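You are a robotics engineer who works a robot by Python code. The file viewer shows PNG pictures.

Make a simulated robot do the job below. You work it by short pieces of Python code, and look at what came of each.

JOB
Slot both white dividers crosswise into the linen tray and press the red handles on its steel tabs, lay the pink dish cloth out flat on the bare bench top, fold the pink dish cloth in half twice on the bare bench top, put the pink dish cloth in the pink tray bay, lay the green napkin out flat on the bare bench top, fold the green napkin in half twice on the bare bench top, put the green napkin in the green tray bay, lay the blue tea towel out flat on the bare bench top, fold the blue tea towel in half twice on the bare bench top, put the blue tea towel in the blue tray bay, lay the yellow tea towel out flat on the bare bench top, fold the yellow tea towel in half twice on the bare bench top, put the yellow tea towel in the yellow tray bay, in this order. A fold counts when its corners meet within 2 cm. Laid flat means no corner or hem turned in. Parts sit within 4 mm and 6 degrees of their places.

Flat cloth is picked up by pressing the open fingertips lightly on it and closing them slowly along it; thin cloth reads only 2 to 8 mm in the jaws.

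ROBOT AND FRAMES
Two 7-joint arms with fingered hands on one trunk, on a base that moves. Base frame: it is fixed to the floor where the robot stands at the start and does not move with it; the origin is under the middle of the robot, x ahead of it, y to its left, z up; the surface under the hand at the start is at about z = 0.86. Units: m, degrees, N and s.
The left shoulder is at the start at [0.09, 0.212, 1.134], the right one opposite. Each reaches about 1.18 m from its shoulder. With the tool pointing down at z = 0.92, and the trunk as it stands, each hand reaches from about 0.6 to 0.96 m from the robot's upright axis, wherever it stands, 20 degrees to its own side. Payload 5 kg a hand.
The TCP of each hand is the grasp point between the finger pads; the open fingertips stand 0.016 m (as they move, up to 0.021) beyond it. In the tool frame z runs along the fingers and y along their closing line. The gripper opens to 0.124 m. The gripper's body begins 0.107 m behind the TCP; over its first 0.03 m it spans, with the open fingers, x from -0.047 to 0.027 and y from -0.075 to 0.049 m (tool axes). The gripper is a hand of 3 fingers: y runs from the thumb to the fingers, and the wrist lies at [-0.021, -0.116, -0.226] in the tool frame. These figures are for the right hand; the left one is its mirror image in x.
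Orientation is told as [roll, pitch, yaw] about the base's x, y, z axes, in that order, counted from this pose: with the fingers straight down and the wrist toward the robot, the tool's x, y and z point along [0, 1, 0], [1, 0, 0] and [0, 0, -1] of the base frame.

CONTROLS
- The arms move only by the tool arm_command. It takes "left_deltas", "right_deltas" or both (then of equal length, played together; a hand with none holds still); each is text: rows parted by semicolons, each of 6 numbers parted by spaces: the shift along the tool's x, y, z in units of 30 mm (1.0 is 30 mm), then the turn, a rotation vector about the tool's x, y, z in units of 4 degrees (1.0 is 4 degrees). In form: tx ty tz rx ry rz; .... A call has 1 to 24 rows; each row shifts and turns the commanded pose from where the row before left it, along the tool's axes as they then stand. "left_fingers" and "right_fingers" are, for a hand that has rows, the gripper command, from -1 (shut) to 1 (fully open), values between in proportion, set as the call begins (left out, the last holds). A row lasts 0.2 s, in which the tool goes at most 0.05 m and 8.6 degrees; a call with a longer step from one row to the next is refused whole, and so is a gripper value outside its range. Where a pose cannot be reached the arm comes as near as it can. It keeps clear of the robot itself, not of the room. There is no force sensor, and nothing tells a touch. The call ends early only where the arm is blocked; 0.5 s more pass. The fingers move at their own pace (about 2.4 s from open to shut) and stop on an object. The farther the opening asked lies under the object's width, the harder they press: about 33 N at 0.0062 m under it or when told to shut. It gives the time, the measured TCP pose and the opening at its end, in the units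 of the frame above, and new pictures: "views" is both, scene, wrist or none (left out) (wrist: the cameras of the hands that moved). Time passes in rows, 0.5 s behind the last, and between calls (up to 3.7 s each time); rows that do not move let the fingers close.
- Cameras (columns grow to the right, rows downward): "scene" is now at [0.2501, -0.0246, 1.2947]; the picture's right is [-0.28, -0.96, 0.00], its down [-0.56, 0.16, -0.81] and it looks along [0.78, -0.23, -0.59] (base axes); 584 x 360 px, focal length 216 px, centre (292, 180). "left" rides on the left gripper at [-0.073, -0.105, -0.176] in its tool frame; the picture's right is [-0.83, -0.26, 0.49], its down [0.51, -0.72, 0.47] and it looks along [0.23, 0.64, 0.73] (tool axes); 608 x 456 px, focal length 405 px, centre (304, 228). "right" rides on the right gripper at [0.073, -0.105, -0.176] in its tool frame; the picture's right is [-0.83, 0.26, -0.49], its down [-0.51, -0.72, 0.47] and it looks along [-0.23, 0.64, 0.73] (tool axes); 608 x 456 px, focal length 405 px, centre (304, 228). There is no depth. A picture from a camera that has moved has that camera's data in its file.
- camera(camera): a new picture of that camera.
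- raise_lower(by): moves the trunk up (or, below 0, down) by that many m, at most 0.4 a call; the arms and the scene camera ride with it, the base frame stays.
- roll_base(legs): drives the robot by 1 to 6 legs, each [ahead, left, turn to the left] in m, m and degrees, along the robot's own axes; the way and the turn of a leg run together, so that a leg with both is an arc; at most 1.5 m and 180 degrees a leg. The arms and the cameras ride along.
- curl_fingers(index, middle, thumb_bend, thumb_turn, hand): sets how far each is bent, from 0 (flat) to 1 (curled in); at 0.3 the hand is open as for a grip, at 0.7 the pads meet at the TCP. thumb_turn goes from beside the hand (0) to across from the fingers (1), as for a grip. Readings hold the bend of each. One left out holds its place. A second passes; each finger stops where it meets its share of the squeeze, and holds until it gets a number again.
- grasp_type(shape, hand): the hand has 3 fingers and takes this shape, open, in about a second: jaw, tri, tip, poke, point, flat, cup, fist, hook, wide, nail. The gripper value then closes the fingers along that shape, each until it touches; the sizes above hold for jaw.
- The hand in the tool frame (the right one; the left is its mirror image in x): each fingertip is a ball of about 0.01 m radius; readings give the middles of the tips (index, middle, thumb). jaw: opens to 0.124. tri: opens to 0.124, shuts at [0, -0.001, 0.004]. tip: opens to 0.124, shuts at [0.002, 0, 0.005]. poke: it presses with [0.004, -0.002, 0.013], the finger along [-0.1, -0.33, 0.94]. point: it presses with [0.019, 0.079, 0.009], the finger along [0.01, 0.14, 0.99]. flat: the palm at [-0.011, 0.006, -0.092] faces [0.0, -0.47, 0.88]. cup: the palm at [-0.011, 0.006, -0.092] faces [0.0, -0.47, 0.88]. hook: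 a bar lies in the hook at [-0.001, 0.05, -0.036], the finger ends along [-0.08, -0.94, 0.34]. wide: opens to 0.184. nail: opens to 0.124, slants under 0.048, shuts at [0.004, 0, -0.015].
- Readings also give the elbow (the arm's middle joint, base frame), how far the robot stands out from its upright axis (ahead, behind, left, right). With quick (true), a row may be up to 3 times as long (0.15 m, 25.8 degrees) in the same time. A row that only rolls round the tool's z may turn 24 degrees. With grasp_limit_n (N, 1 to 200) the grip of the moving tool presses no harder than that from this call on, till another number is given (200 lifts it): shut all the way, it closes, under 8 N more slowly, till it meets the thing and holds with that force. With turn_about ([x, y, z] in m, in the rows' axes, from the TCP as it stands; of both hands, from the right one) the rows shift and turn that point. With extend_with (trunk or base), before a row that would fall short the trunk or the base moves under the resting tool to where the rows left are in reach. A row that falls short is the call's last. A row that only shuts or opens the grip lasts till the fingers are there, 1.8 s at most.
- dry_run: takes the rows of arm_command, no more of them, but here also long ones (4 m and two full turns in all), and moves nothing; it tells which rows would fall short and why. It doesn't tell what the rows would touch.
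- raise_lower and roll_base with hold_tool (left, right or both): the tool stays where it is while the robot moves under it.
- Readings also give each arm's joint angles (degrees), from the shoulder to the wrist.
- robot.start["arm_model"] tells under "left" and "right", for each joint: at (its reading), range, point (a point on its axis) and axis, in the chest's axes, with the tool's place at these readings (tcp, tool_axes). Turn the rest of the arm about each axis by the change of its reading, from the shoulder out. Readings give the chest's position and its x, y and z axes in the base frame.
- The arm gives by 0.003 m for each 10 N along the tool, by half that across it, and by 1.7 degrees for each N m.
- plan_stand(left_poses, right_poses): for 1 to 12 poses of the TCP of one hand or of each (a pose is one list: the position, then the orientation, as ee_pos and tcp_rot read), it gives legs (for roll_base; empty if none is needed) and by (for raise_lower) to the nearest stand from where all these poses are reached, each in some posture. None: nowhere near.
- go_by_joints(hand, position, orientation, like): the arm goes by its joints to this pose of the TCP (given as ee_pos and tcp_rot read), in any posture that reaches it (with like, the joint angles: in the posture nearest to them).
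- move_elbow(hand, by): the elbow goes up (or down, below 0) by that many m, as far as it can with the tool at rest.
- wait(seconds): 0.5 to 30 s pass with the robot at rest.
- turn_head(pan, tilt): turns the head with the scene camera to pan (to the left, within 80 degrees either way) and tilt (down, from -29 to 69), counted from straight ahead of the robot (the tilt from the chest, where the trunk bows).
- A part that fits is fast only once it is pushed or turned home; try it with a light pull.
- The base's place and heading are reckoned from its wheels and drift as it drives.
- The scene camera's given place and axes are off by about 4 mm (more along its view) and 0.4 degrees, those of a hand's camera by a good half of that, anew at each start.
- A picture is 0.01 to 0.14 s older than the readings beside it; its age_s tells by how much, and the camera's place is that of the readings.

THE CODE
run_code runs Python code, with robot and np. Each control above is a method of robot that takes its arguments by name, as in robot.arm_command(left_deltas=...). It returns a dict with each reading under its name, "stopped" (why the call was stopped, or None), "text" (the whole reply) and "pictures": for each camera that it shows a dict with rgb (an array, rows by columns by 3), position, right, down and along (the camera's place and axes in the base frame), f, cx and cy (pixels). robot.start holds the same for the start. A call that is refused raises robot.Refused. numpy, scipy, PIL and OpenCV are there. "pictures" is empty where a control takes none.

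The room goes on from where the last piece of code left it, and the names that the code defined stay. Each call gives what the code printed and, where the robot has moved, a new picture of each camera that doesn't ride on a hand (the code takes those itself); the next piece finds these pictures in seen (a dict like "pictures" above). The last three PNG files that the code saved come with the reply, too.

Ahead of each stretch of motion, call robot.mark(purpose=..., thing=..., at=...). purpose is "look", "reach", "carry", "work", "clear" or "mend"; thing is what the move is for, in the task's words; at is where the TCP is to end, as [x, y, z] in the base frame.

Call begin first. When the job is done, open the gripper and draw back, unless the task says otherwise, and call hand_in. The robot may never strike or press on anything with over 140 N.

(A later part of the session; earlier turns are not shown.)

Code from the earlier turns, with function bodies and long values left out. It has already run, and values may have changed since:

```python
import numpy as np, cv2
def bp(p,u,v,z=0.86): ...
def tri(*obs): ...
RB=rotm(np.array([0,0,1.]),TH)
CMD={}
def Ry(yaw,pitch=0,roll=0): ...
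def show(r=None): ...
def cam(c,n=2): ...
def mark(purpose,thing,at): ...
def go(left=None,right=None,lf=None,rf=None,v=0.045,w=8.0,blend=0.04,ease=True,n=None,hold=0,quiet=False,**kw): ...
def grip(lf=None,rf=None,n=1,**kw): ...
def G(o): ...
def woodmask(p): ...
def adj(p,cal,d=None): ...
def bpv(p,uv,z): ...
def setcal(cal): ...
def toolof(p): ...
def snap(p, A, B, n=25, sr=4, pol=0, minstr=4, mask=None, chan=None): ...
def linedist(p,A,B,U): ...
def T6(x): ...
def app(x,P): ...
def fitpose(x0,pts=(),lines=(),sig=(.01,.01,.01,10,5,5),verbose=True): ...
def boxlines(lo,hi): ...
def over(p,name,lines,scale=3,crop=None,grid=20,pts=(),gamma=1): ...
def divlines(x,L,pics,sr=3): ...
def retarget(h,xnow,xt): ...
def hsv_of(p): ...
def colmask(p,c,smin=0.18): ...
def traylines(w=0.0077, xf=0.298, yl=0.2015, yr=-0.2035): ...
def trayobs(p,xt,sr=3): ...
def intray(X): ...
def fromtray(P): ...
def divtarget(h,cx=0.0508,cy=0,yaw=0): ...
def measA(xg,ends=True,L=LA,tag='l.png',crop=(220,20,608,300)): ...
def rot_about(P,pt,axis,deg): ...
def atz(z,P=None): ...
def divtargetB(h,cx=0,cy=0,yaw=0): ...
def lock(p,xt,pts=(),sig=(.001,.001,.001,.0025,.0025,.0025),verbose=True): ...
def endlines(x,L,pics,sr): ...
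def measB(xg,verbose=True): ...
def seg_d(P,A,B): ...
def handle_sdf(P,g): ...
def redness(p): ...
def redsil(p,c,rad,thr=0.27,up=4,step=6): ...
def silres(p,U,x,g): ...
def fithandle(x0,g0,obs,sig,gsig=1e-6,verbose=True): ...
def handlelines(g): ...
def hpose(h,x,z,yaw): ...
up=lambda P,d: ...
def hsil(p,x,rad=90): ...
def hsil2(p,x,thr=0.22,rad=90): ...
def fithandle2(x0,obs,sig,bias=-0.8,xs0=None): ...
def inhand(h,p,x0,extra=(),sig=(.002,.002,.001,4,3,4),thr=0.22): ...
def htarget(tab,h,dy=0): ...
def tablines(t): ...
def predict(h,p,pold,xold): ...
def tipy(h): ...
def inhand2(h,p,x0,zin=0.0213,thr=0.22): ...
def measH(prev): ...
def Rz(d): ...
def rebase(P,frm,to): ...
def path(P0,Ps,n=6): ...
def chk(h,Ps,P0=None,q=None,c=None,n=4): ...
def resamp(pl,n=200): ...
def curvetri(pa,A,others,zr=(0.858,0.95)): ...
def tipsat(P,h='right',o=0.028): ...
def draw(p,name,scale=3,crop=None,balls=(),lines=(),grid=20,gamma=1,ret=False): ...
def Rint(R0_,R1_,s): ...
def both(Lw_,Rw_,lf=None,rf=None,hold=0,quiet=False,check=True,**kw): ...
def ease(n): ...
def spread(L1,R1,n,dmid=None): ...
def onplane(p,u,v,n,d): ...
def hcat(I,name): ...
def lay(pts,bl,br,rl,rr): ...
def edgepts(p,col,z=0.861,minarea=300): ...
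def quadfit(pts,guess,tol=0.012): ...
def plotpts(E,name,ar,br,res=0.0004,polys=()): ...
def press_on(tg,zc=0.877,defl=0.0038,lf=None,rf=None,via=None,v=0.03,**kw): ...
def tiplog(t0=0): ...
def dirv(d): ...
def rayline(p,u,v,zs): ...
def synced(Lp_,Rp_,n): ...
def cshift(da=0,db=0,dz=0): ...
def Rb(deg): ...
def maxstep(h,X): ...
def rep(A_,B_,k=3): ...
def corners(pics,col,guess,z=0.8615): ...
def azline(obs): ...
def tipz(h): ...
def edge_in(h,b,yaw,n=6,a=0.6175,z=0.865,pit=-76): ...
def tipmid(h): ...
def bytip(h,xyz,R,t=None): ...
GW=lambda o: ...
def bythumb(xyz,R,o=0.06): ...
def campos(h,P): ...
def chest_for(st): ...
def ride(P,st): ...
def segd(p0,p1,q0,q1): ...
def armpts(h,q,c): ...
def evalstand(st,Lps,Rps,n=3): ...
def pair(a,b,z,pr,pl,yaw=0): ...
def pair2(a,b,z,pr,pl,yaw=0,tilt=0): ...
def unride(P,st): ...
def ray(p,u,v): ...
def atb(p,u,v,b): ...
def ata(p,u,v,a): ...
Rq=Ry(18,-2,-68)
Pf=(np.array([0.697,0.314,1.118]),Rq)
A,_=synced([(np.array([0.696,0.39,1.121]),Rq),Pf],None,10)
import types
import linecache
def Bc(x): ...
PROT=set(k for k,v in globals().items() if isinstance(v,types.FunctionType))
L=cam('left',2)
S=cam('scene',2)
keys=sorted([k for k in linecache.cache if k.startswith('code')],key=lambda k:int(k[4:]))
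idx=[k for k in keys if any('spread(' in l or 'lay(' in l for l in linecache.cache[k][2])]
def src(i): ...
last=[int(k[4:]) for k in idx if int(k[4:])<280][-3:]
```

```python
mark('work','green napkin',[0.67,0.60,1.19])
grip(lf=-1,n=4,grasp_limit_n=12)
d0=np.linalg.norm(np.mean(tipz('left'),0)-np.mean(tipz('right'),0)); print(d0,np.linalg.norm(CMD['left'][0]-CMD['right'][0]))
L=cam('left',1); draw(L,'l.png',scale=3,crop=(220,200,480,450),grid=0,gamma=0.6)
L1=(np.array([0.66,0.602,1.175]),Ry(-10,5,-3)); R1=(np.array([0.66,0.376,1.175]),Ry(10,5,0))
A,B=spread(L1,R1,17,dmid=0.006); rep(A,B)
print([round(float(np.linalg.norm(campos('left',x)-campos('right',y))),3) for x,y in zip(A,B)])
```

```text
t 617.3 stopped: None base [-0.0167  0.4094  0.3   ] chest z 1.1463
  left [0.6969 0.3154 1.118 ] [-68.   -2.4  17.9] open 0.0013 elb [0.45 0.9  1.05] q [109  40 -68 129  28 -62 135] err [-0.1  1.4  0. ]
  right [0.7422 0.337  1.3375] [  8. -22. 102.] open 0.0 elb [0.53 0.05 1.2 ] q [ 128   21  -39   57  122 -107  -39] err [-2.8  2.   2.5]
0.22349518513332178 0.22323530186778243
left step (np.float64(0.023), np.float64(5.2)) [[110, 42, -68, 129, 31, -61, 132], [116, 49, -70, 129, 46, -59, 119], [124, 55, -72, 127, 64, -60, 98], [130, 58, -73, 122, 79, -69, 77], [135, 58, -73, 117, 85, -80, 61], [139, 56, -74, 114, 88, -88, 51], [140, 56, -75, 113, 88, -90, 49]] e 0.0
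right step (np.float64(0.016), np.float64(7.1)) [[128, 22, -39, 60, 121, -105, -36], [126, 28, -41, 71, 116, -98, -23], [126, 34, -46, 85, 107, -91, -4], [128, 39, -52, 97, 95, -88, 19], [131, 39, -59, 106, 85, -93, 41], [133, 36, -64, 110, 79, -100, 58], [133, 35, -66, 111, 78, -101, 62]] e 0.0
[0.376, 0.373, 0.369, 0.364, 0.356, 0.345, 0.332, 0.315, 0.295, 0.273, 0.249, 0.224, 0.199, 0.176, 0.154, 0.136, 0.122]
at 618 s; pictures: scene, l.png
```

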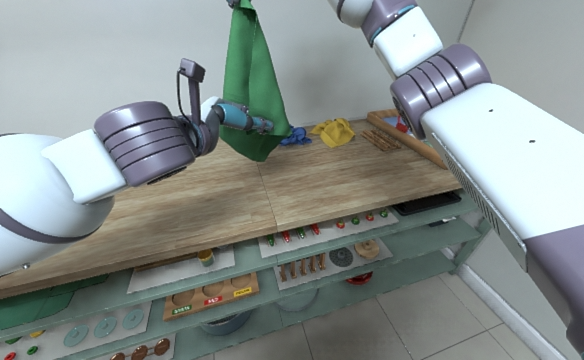

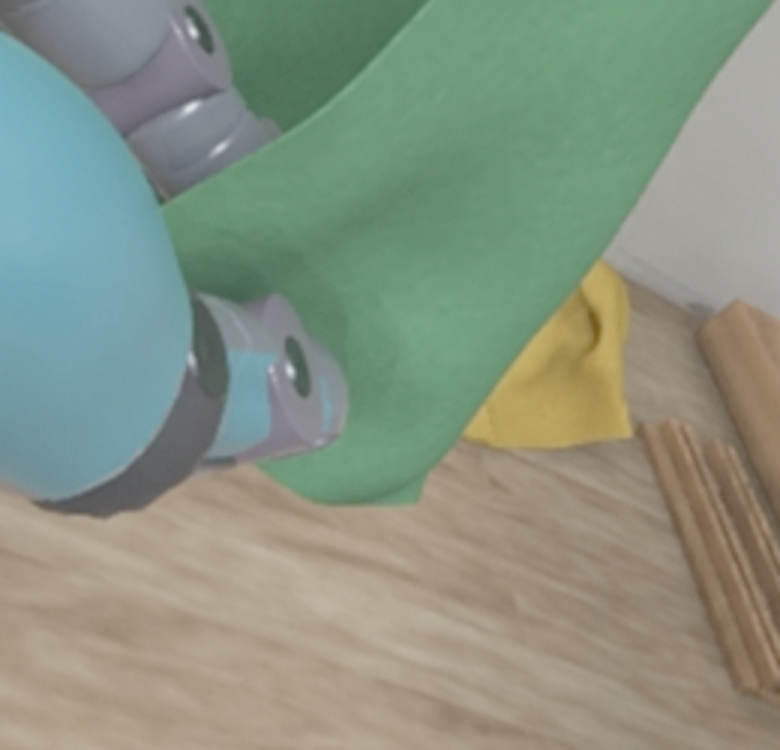

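```python
L1=(np.array([0.65,0.601,1.16]),Ry(-10,5,-3)); R1=(np.array([0.65,0.377,1.16]),Ry(10,5,0))
A,B=spread(L1,R1,17,dmid=0.006)
r=both(A,B)
S=cam('scene',1); Rr=cam('right',1); L=cam('left',1)
draw(S,'a.png',scale=3.5,crop=(60,30,340,270),grid=20,gamma=0.8)
hcat([draw(L,None,scale=1.5,gamma=0.8,grid=0,ret=True),draw(Rr,None,scale=1.5,gamma=0.8,grid=0,ret=True)],'b.png')
```

```text
t 626.2 stopped: None base [-0.0168  0.4095  0.3   ] chest z 1.146
  left [0.649  0.6026 1.1612] [ -3.    4.6 -10. ] open 0.0001 elb [0.35 1.   1.22] q [138  57 -74 116  87 -89  51] err [-1.   1.6  1.2]
  right [0.6457 0.3775 1.1603] [ 0.2  4.9 10.1] open 0.0 elb [ 0.48 -0.06  1.2 ] q [ 132   36  -65  114   78 -101   64] err [-4.3  0.5  0.3]
at 628 s; pictures: scene, a.png, b.png
```

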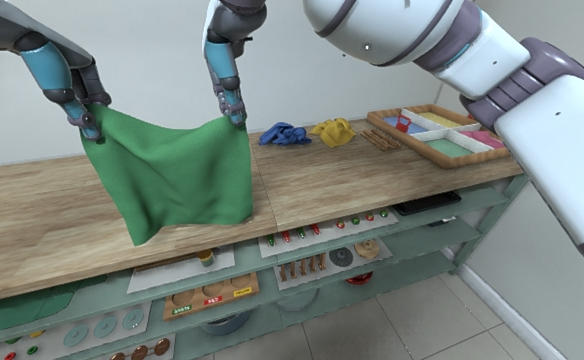

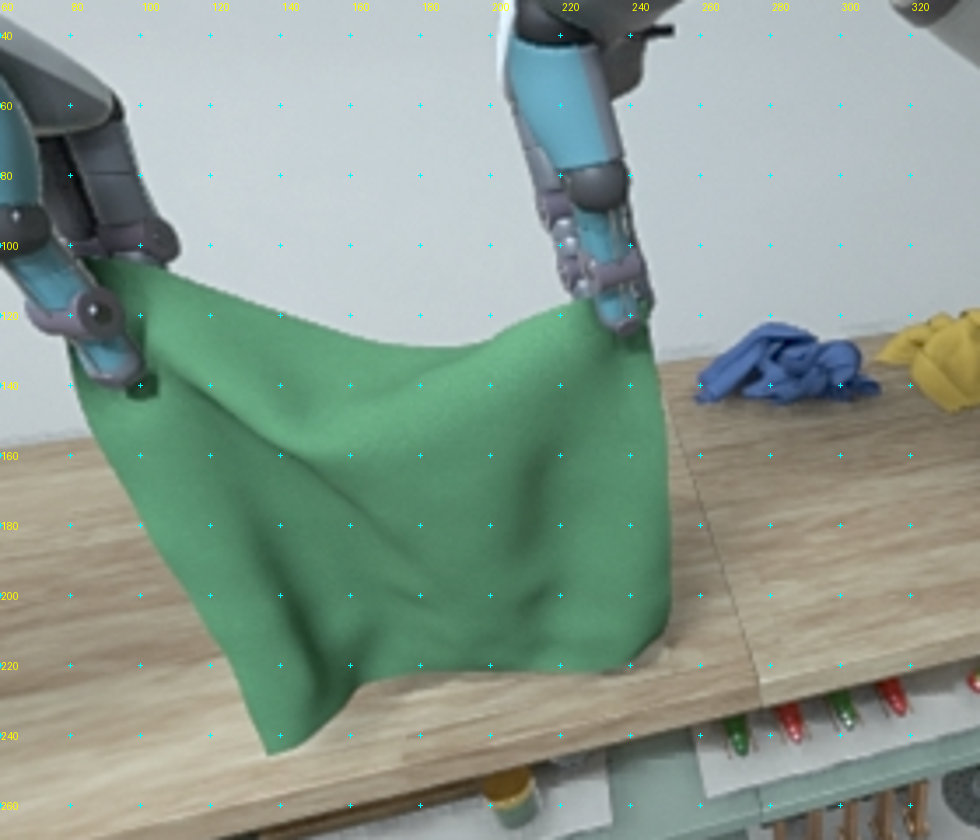

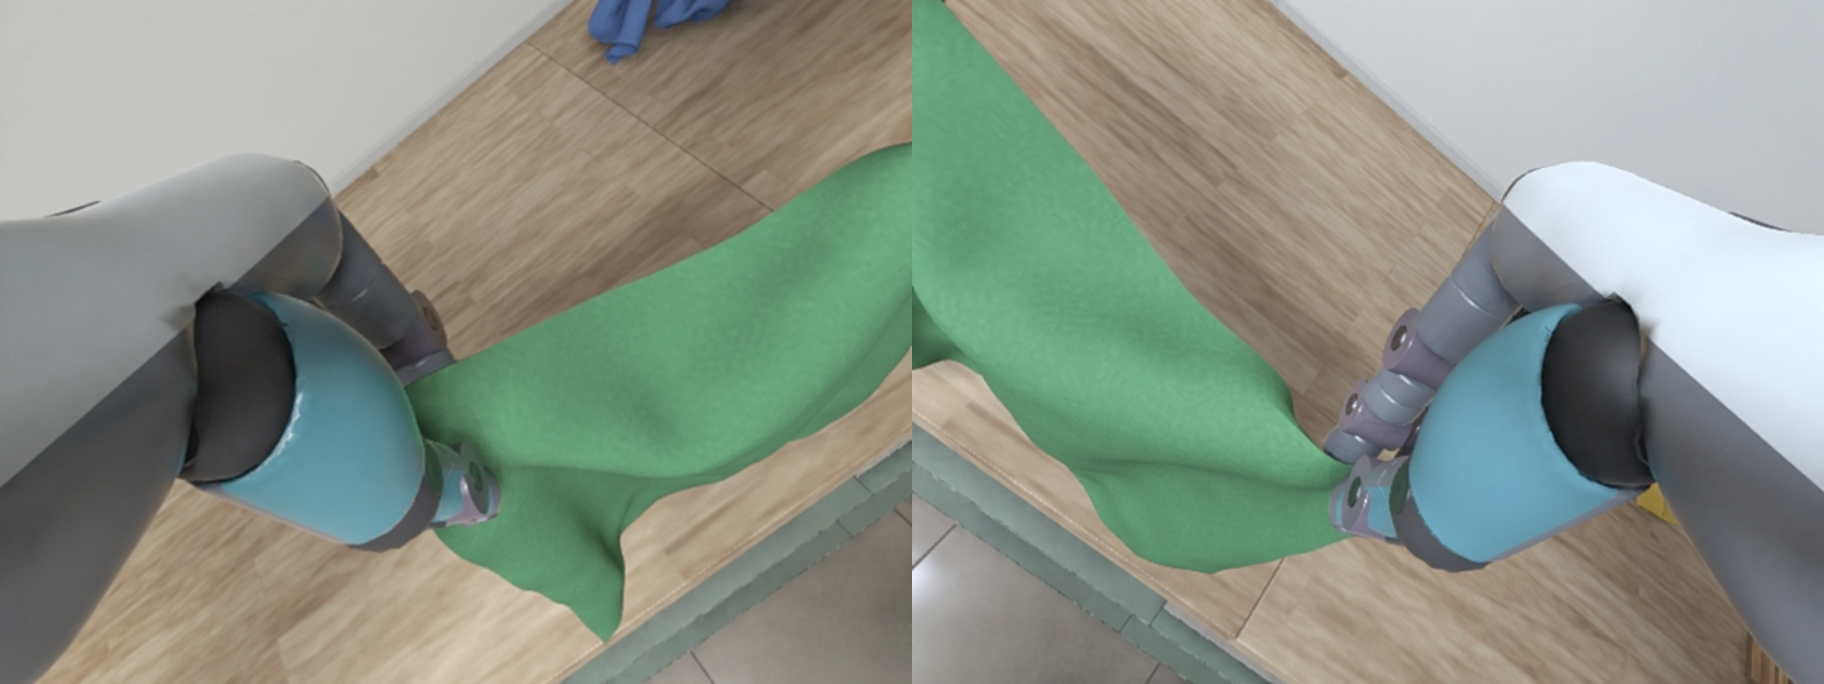

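```python
S=cam('scene',3); Rr=cam('right',2); L=cam('left',2)
print('BL',tri((S,137,245),(L,405,427)))
print('edge S',[np.round(bp(S,u,v,0.86),4)[:2].tolist() for u,v in [(100,259.5),(277,222)]])
print('edge L',[np.round(bp(L,u/1.5,v/1.5,0.86),4)[:2].tolist() for u,v in [(610,640),(900,440)]])
print('edge R',[np.round(bp(Rr,(u-912)/1.5,v/1.5,0.86),4)[:2].tolist() for u,v in [(930,430),(1238,638)]])
print('top hem'); _=curvetri(S,[(110,108),(130,115),(160,125),(190,129),(210,121)],[(L,[(275,256),(330,231),(400,197),(460,171),(510,145),(560,112),(600,96)])],(1.05,1.25))
hcat([draw(S,None,scale=9,crop=(200,85,290,235),gamma=0.7,grid=10,ret=True),draw(Rr,None,scale=4.5,crop=(100,200,380,456),gamma=0.7,grid=20,ret=True)],'b.png')
```

```text
BL (array([0.6187, 0.6314, 0.9073]), [array([-0.5,  0.2]), array([ 0.4, -0.9])])
edge S [[0.6448, 0.7314], [0.6395, 0.3131]]
edge L [[0.6247, 0.6386], [0.6253, 0.3961]]
edge R [[0.624, 0.5735], [0.6313, 0.3151]]
top hem
(110, 108) [0.665 0.574 1.187] 0.6
(130, 115) [0.669 0.552 1.171] 0.2
(160, 125) [0.678 0.515 1.145] 0.4
(190, 129) [0.674 0.465 1.133] 0.4
(210, 121) [0.655 0.423 1.151] 0.2
at 634 s; pictures: none, as the robot has not moved
```

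```python
S=cam('scene',3); Rr=cam('right',2); L=cam('left',2)
E=lambda a,z=0.86:[(a,0.2,z),(a,0.8,z)]
I1=draw(S,None,scale=6,crop=(150,85,300,255),gamma=0.7,grid=0,ret=True,lines=[E(0.633),E(0.633,0.8315)])
I2=draw(Rr,None,scale=3.6,crop=(60,180,380,456),gamma=0.7,grid=0,ret=True,lines=[[(0.633,0.25,0.86),(0.633,0.6,0.86)]])
hcat([I1,I2],'c.png')
```

```text
at 641 s; pictures: none, as the robot has not moved
```

```python
import os,time
print(os.getcwd(),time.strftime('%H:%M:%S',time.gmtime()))
for f in ('a.png','b.png','c.png'): print(f,os.path.getsize(f),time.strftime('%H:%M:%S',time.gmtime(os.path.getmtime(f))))
I1.save('d.png')
```

```text
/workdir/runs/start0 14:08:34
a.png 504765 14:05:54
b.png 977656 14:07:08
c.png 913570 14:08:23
at 641 s; pictures: d.png
```

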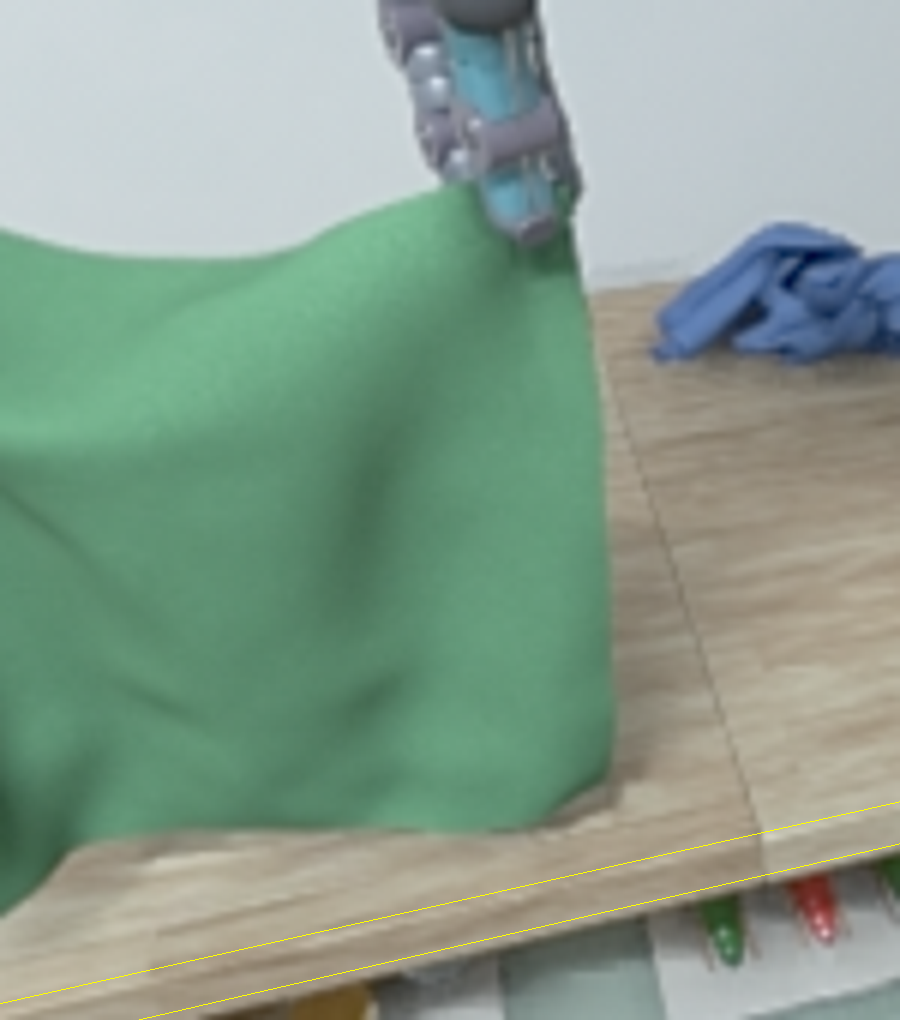

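```python
PN=[0]
def nm():
    PN[0]+=1; return 'p%d.png'%(PN[0]%40)
def look(crop=(60,100,340,290),sc=4,ws=1.4,n=1,gamma=0.85):
    global S,L,Rr
    S=cam('scene',n); Rr=cam('right',n); L=cam('left',n)
    draw(S,nm(),scale=sc,crop=crop,gamma=gamma,grid=20)
    hcat([draw(L,None,scale=ws,gamma=gamma,grid=40,ret=True),draw(Rr,None,scale=ws,gamma=gamma,grid=40,ret=True)],nm())
pl=[(0.625,1.168),(0.601,1.10),(0.648,1.02),(0.745,0.955),(0.835,0.913),(0.893,0.893)]
pr=[(0.625,1.195),(0.601,1.13),(0.662,1.046),(0.770,0.968),(0.867,0.917),(0.925,0.893)]
pit=[5,8,12,17,20,20]
Lp=[(np.array([a,0.611,z]),Ry(-10,p,-2)) for (a,z),p in zip(pl,pit)]; Rp=[(np.array([a,0.368,z]),Ry(10,p,0)) for (a,z),p in zip(pr,pit)]
A,B=synced(Lp,Rp,24); rep(A,B,6)
print(np.round([np.r_[x[0],y[0],np.linalg.norm(x[0]-y[0])] for x,y in zip(A[::2],B[::2])],3))
```

```text
left step (np.float64(0.028), np.float64(1.0)) [[139, 57, -73, 116, 88, -90, 51], [134, 62, -76, 125, 86, -88, 54], [127, 55, -82, 111, 80, -82, 47], [123, 43, -85, 87, 81, -79, 35], [122, 35, -85, 71, 81, -77, 26]] e 0.0001
right step (np.float64(0.029), np.float64(1.0)) [[133, 36, -65, 113, 79, -102, 64], [129, 38, -66, 120, 80, -102, 68], [121, 35, -73, 104, 73, -94, 56], [118, 26, -76, 79, 71, -87, 41], [118, 18, -77, 59, 71, -82, 30]] e 0.0002
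[[0.643 0.604 1.165 0.643 0.374 1.174 0.23 ]
 [0.625 0.611 1.168 0.625 0.368 1.195 0.244]
 [0.607 0.612 1.135 0.606 0.367 1.168 0.248]
 [0.602 0.61  1.082 0.604 0.368 1.111 0.244]
 [0.624 0.61  1.042 0.632 0.368 1.069 0.244]
 [0.66  0.611 1.011 0.676 0.368 1.036 0.245]
 [0.699 0.611 0.983 0.72  0.368 1.003 0.245]
 [0.739 0.611 0.959 0.763 0.368 0.972 0.245]
 [0.778 0.611 0.938 0.806 0.368 0.947 0.245]
 [0.817 0.611 0.92  0.848 0.368 0.926 0.245]
 [0.852 0.611 0.907 0.884 0.368 0.91  0.245]
 [0.882 0.611 0.897 0.914 0.368 0.898 0.245]]
at 641 s; pictures: none, as the robot has not moved
```

```python
mark('work','green napkin',[0.925,0.368,0.893])
r=both(A,B)
look()
```

```text
t 646.9 stopped: None base [-0.0167  0.4094  0.3   ] chest z 1.1462
  left [0.8949 0.6137 0.8925] [ -2.1  20.  -10.1] open 0.0001 elb [0.49 0.87 1.12] q [122  35 -85  70  82 -77  26] err [ 1.9  2.7 -0.5]
  right [0.9245 0.3696 0.8948] [ 0.2 20.2 10.2] open 0.0 elb [0.54 0.09 1.11] q [119  18 -78  59  73 -82  30] err [-0.5  1.6  1.8]
at 648 s; pictures: scene, p1.png, p2.png
```

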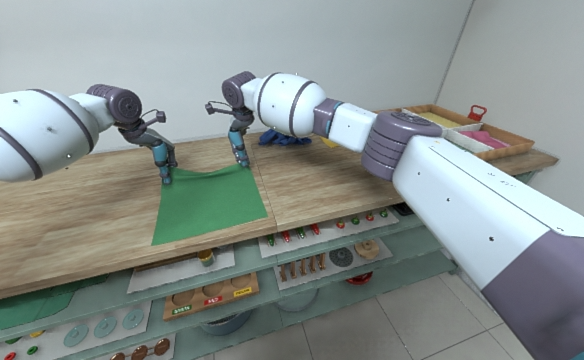

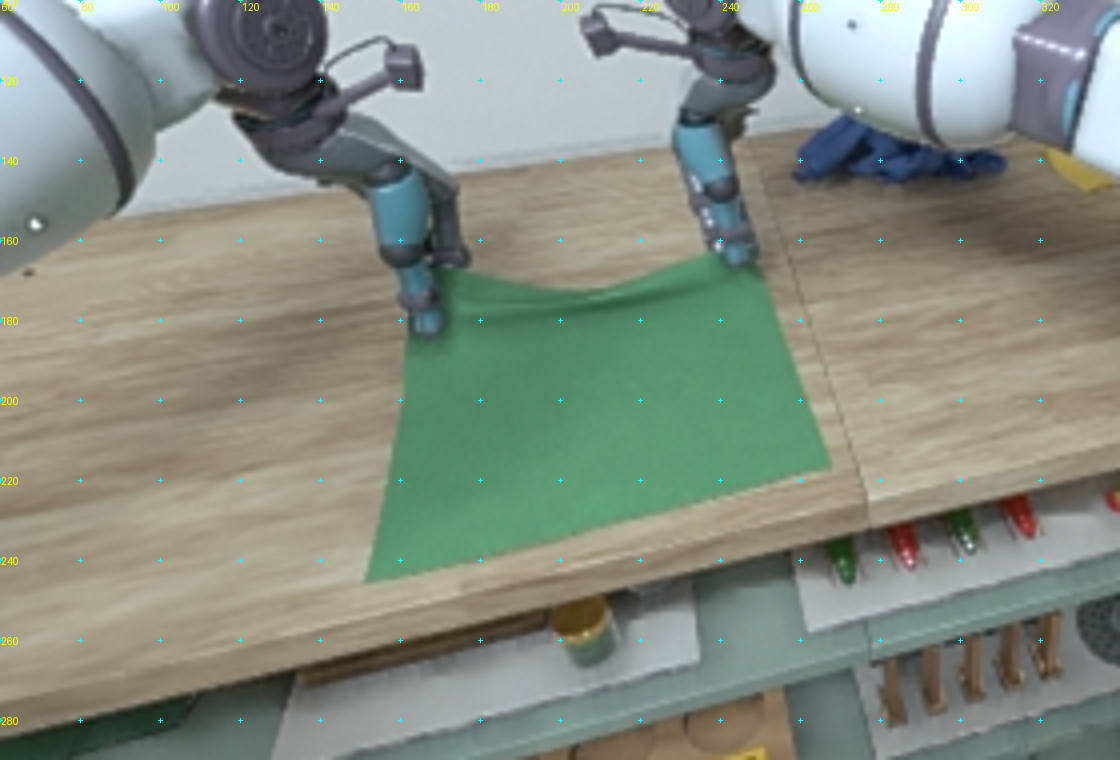

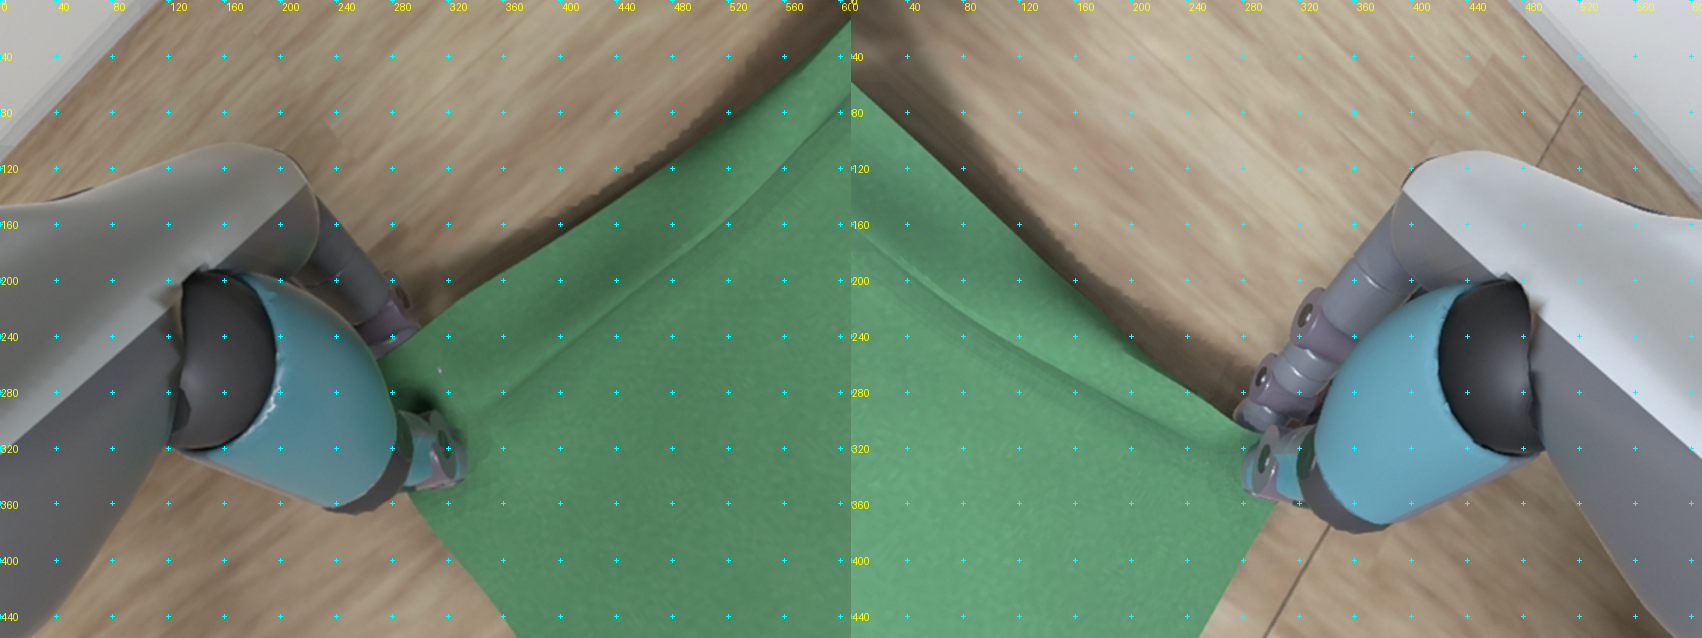

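```python
print(np.round(bp(S,151.5,245.5,0.861),4),np.round(bp(S,267.5,216.5,0.861),4))
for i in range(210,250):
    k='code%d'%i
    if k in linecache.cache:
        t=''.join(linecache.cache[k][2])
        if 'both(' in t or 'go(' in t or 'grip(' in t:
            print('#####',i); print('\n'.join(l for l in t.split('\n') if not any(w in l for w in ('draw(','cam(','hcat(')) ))
```

```text
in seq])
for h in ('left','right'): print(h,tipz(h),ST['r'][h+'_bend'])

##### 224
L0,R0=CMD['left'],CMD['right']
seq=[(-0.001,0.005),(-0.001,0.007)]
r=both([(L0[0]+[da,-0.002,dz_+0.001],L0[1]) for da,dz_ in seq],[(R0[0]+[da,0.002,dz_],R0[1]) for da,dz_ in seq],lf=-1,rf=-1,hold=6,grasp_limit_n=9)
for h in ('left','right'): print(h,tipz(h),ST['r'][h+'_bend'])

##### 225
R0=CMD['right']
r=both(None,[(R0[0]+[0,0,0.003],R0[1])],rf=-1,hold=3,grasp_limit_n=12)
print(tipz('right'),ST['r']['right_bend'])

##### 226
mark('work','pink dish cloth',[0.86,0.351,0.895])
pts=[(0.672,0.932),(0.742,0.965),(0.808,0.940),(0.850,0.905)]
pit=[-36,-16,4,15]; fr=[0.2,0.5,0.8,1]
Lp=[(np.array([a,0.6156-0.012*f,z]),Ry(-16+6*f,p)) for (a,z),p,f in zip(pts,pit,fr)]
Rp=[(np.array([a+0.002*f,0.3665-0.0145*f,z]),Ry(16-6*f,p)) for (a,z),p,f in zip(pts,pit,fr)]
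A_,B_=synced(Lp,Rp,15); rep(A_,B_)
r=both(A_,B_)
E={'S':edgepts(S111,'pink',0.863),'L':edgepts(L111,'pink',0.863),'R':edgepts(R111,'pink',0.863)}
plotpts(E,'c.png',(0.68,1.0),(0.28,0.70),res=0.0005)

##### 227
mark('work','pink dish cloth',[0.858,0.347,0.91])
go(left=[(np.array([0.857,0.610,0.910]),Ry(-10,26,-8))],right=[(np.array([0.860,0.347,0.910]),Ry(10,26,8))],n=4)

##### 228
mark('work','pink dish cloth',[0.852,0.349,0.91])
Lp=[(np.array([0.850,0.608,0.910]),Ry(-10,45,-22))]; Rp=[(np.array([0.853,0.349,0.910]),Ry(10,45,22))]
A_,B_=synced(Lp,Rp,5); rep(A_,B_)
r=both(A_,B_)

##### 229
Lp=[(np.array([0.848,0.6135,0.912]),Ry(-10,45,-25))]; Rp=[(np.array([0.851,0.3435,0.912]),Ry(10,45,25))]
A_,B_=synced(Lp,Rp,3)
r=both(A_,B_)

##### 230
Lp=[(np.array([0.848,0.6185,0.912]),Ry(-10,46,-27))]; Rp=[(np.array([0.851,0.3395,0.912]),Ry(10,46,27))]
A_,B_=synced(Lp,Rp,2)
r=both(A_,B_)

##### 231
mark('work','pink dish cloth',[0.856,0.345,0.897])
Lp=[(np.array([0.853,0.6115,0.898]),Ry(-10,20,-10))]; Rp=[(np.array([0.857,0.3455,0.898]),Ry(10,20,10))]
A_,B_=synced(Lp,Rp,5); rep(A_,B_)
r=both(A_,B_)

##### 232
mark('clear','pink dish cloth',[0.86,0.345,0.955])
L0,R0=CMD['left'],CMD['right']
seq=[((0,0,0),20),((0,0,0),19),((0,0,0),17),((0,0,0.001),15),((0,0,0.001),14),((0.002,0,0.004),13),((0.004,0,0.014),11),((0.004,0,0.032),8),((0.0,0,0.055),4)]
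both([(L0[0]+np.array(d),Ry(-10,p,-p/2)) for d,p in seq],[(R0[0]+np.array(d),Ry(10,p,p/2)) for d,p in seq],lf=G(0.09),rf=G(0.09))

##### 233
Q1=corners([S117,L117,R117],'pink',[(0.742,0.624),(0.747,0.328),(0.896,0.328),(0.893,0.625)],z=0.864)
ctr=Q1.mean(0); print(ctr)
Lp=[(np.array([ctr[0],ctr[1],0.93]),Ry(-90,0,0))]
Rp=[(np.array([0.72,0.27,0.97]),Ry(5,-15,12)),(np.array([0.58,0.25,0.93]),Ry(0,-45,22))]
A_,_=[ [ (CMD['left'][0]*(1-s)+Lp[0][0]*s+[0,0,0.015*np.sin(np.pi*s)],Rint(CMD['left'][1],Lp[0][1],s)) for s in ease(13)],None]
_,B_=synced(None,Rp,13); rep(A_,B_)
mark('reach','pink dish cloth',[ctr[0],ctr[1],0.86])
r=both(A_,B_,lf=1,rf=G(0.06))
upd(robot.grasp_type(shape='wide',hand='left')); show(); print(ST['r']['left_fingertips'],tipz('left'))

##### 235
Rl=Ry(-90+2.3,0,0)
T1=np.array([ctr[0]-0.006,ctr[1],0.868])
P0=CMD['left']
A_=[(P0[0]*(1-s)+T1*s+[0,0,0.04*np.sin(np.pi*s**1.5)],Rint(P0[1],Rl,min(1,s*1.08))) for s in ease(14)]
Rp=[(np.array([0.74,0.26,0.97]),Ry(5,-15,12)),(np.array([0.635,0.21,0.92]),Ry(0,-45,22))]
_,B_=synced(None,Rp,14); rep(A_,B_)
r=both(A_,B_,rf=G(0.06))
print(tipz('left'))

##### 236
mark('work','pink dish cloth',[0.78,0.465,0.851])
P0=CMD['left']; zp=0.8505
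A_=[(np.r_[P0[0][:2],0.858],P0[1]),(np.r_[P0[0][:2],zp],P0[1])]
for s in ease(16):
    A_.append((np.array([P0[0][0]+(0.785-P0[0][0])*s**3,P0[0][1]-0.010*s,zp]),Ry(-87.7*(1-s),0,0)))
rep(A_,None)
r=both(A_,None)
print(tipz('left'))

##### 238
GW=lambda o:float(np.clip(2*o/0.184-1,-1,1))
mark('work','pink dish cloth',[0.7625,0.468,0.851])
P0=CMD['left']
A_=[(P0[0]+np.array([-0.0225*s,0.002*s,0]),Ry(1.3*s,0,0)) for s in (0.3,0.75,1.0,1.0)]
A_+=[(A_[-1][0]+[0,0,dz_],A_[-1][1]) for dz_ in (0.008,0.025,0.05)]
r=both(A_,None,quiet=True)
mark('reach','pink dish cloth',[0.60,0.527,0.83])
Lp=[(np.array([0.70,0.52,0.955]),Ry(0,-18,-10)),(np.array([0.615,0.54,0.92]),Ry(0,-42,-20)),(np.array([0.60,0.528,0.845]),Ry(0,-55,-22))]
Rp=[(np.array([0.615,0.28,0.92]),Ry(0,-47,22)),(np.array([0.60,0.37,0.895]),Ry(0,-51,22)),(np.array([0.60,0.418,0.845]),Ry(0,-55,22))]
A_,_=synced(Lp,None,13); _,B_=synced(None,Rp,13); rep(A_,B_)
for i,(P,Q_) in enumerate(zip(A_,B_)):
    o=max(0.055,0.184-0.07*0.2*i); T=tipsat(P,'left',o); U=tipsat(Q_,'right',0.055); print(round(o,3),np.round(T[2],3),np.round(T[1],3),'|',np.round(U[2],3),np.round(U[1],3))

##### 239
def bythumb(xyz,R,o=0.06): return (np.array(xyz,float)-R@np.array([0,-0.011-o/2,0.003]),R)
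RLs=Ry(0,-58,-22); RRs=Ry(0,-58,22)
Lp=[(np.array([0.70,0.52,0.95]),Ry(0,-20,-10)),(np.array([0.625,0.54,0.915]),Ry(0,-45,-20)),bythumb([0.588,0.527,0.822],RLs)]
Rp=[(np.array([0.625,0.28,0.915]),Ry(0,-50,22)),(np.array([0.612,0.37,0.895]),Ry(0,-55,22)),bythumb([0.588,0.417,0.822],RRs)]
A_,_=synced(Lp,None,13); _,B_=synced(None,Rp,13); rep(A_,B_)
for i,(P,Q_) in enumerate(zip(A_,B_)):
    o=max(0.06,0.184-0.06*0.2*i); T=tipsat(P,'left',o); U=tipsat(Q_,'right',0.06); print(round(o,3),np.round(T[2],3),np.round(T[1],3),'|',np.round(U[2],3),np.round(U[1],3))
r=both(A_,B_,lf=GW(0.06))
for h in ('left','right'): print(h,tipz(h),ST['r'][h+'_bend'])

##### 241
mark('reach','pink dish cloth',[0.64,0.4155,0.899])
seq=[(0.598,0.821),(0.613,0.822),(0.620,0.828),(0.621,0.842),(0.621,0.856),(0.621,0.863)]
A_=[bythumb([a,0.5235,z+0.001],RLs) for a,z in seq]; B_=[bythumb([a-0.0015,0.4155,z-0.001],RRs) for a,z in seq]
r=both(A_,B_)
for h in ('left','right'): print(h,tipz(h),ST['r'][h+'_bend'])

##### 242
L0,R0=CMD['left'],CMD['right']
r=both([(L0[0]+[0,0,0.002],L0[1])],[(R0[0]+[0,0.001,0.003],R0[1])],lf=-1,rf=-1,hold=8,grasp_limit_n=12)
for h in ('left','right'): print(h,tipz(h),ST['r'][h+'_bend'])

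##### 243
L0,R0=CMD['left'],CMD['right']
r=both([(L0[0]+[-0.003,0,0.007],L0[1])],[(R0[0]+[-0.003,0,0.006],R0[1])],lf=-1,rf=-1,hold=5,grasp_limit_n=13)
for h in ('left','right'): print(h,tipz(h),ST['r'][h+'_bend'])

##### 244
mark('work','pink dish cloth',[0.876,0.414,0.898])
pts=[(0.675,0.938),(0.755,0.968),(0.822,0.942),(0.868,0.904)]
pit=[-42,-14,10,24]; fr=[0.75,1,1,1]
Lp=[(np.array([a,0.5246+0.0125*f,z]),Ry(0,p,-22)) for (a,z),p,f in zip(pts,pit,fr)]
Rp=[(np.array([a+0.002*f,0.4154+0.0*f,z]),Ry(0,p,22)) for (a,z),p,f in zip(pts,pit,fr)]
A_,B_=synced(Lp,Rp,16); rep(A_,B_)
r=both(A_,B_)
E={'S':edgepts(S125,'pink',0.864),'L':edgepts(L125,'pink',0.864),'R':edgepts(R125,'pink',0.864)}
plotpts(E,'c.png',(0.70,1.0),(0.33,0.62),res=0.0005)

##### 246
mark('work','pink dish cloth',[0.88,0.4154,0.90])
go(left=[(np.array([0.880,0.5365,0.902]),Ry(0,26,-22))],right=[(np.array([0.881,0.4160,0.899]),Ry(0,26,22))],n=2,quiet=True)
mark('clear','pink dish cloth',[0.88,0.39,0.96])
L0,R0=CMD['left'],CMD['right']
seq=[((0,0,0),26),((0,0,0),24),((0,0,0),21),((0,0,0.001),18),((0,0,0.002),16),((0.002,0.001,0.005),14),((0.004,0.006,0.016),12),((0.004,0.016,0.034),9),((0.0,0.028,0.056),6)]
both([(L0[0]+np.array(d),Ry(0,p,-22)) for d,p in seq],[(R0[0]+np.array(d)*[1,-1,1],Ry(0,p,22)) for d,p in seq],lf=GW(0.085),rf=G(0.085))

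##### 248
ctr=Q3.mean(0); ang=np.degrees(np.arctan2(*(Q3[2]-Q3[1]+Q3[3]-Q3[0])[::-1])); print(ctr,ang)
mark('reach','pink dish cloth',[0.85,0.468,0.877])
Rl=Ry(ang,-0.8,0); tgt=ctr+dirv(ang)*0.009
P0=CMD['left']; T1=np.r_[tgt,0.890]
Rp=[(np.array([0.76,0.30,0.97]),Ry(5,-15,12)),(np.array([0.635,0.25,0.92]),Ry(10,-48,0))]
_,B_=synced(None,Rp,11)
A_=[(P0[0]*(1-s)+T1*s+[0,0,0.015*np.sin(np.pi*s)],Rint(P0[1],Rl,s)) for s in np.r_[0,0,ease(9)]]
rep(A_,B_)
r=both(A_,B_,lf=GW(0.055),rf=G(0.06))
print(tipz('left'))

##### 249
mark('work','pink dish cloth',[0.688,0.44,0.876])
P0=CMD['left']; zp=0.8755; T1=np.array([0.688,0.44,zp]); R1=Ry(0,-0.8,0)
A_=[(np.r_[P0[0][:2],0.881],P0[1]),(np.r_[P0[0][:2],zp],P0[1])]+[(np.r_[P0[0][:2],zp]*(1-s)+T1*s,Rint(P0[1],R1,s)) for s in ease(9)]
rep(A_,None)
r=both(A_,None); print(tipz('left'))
at 648 s; pictures: none, as the robot has not moved
```

```python
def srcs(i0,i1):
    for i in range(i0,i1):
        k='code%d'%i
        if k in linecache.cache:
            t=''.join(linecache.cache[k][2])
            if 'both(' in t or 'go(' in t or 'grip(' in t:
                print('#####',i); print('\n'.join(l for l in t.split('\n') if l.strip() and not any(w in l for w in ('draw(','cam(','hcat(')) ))
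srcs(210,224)
print(np.round(bp(S,151.5,245.5,0.861),4),np.round(bp(S,267.5,216.5,0.861),4))
```

```text
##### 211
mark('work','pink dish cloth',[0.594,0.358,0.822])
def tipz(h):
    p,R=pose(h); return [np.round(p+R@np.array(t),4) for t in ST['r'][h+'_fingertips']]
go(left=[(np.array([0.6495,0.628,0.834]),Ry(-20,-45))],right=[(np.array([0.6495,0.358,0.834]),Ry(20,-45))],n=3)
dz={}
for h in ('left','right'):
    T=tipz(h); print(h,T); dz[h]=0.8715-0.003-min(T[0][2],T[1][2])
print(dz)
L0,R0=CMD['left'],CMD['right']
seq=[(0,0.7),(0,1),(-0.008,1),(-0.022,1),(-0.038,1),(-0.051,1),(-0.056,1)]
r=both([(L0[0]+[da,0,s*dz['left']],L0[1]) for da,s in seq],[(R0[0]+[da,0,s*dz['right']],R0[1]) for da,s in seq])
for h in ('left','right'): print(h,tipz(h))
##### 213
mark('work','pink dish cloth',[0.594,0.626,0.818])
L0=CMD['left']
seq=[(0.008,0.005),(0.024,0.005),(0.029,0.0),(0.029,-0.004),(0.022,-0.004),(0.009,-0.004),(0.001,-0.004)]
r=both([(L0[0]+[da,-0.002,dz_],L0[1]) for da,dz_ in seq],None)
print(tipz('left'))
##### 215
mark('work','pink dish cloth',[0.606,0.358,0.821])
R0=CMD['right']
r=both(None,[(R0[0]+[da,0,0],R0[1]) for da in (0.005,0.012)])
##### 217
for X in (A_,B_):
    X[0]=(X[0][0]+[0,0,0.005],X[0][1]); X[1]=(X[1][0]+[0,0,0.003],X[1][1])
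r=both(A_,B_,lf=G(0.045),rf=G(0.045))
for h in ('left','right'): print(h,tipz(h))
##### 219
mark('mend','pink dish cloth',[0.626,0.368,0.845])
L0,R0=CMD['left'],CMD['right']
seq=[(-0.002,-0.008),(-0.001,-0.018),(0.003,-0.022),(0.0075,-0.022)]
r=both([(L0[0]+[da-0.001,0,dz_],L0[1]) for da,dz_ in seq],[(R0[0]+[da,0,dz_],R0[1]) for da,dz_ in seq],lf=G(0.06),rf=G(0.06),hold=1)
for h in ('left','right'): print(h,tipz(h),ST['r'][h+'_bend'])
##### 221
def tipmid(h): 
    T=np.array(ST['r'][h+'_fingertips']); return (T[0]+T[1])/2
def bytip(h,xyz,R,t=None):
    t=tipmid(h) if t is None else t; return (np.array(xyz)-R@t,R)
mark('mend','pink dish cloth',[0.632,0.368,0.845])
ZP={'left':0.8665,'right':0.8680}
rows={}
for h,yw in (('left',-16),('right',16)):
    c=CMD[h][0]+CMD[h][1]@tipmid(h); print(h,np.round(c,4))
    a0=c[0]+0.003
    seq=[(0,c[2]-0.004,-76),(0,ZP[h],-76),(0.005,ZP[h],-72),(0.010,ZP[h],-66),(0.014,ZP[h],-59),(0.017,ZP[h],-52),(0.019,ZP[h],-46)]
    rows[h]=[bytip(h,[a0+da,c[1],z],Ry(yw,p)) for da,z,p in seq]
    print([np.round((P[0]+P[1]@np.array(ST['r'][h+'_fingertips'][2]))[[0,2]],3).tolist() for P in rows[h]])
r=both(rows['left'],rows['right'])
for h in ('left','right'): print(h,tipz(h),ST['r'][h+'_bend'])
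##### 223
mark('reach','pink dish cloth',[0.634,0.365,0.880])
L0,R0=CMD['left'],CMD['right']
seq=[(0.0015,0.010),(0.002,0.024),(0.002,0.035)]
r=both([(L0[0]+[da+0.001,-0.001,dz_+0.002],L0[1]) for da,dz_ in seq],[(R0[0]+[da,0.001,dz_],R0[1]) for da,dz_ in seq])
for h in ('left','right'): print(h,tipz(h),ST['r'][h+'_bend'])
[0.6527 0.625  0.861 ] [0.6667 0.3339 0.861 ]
at 648 s; pictures: none, as the robot has not moved
```

```python
mark('clear','green napkin',[0.925,0.368,0.95])
L0=(np.array([0.898,0.614,0.894]),None); R0=(np.array([0.926,0.366,0.894]),None)
go(left=[(L0[0],Ry(-10,17,-1))],right=[(R0[0],Ry(10,17,0))],n=1,quiet=True)
seq=[((0,0,0),16)]*5+[((0.003,0,0.004),15),((0.006,0,0.014),13),((0.006,0,0.030),9),((0.0,0,0.050),4),((-0.012,0,0.068),-1)]
both([(L0[0]+np.array(d),Ry(-10,p)) for d,p in seq],[(R0[0]+np.array(d),Ry(10,p)) for d,p in seq],lf=GW(0.09),rf=G(0.09))
look(n=2)
```

```text
t 652.4 stopped: None base [-0.0169  0.4095  0.3   ] chest z 1.1459
  left [0.8845 0.6144 0.9639] [ 0.  -1.4 -9.8] open 0.0879 elb [0.43 0.94 1.14] q [124  46 -84  90  67 -65  39] err [-1.5  0.4  1.9]
  right [0.9112 0.3667 0.9616] [ 0.2 -1.2 10.1] open 0.0896 elb [ 0.51 -0.    1.12] q [120  29 -78  83  59 -72  46] err [-2.8  0.7 -0.4]
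at 652 s; pictures: scene, p3.png, p4.png
```

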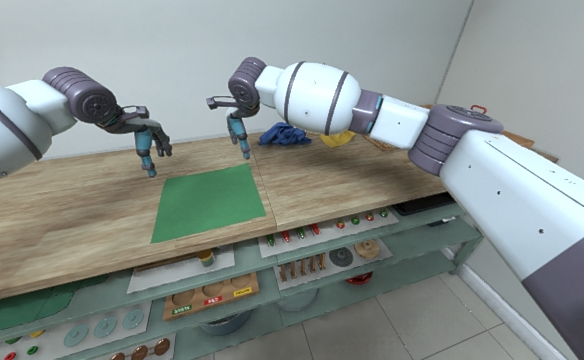

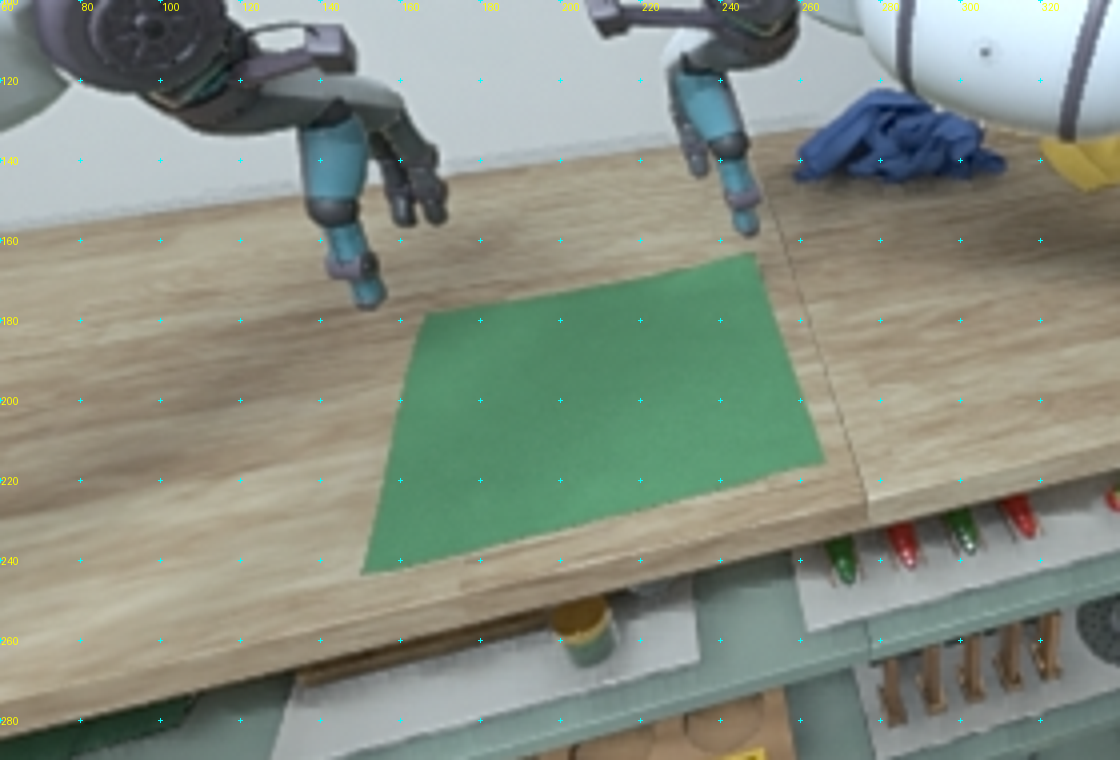

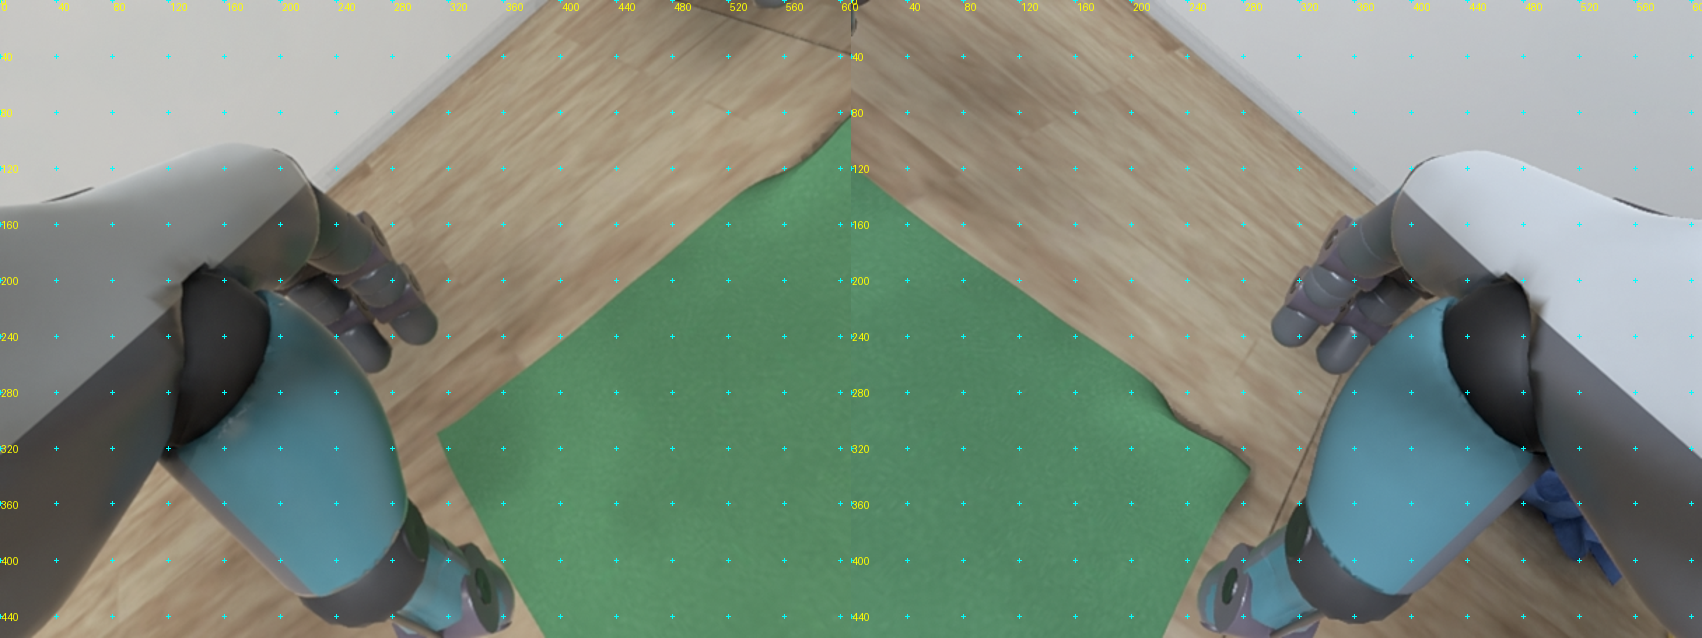

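```python
Q=corners([S,L,Rr],'green',[(0.658,0.63),(0.672,0.338),(0.96,0.345),(0.945,0.635)])
print('far L',np.round(bp(L,313,310,0.862),4),'far R',np.round(bp(Rr,285,334,0.864),4))
GQ=Q.copy()
def bytips(xyz,R,o): return (np.array(xyz,float)-R@np.array([0,0.0095+o/2,0.0045]),R)
o=0.06
RL_,RR_=Ry(-16,-52),Ry(16,-52)
for nm_,Rq,b in (('L',RL_,0.607),('R',RR_,0.362)):
    P=bytips([0.692,b,0.868],Rq,o); print(nm_,np.round(P[0],3),np.round(tipsat(P,'left' if nm_=='L' else 'right',o),3))
```

```text
[[0.6558, 0.6279], [0.6706, 0.3379], [0.9551, 0.347], [0.951, 0.6414]] [np.int64(109), np.int64(161), np.int64(618), np.int64(175)] sides [0.29  0.285 0.294 0.295]
far L [0.9533 0.6368 0.862 ] far R [0.9502 0.3456 0.864 ]
L [0.665 0.615 0.84 ] [[0.69  0.599 0.868]
 [0.697 0.622 0.868]
 [0.643 0.621 0.805]]
R [0.665 0.354 0.84 ] [[0.69  0.37  0.868]
 [0.697 0.347 0.868]
 [0.643 0.348 0.805]]
at 652 s; pictures: none, as the robot has not moved
```

```python
o=0.06; bl,br=0.598,0.368
RL_,RR_=Ry(-16,-50),Ry(16,-50)
Lp=[(np.array([0.77,0.612,0.975]),Ry(-13,-20)),bytips([0.672,bl,0.962],Ry(-16,-42),o),bytips([0.650,bl,0.886],RL_,o)]
Rp=[(np.array([0.78,0.362,0.975]),Ry(13,-20)),bytips([0.672,br,0.962],Ry(16,-42),o),bytips([0.650,br,0.886],RR_,o)]
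A,B=synced(Lp,Rp,14); rep(A,B)
print([np.round(tipsat(P,'right',o)[2][[0,2]],3).tolist() for P in B])
mark('reach','green napkin',Rp[-1][0])
r=both(A,B,lf=GW(o),rf=G(o))
for h in ('left','right'): print(h,np.round(tipz(h),4).tolist())
look(crop=(60,130,340,300),n=2)
```

```text
left step (np.float64(0.033), np.float64(5.0)) [[123, 48, -83, 94, 65, -64, 40], [121, 57, -83, 110, 54, -59, 50], [114, 68, -81, 129, 33, -54, 65], [100, 77, -81, 142, -3, -49, 86], [87, 76, -85, 140, -33, -51, 102], [85, 75, -85, 139, -39, -51, 105]] e 0.0
right step (np.float64(0.036), np.float64(5.0)) [[120, 31, -78, 87, 57, -71, 48], [118, 39, -78, 106, 46, -70, 59], [112, 48, -79, 128, 26, -71, 72], [101, 53, -83, 142, -3, -73, 82], [90, 54, -88, 140, -27, -71, 89], [88, 53, -89, 139, -32, -70, 91]] e 0.0
[[0.859, 0.959], [0.84, 0.959], [0.818, 0.96], [0.792, 0.96], [0.762, 0.959], [0.729, 0.957], [0.694, 0.953], [0.662, 0.945], [0.635, 0.932], [0.616, 0.913], [0.605, 0.89], [0.601, 0.865], [0.6, 0.843], [0.599, 0.825]]
t 655.6 stopped: None base [-0.0167  0.4094  0.3   ] chest z 1.1457
  left [0.6221 0.6054 0.8586] [  0.2 -50.4 -16. ] open 0.0603 elb [0.2  1.07 1.04] q [ 85  75 -86 139 -40 -52 106] err [-0.2 -0.5 -0. ]
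  right [0.6187 0.3616 0.8589] [  0.2 -50.   15.9] open 0.0595 elb [ 0.33 -0.17  0.95] q [ 88  54 -89 139 -33 -70  91] err [-3.6  1.6  0.3]
left [[0.649, 0.5892, 0.8861], [0.6547, 0.613, 0.885], [0.5994, 0.6123, 0.824]]
right [[0.6448, 0.3783, 0.8858], [0.6516, 0.3544, 0.8858], [0.5962, 0.356, 0.8249]]
at 656 s; pictures: scene, p5.png, p6.png
```

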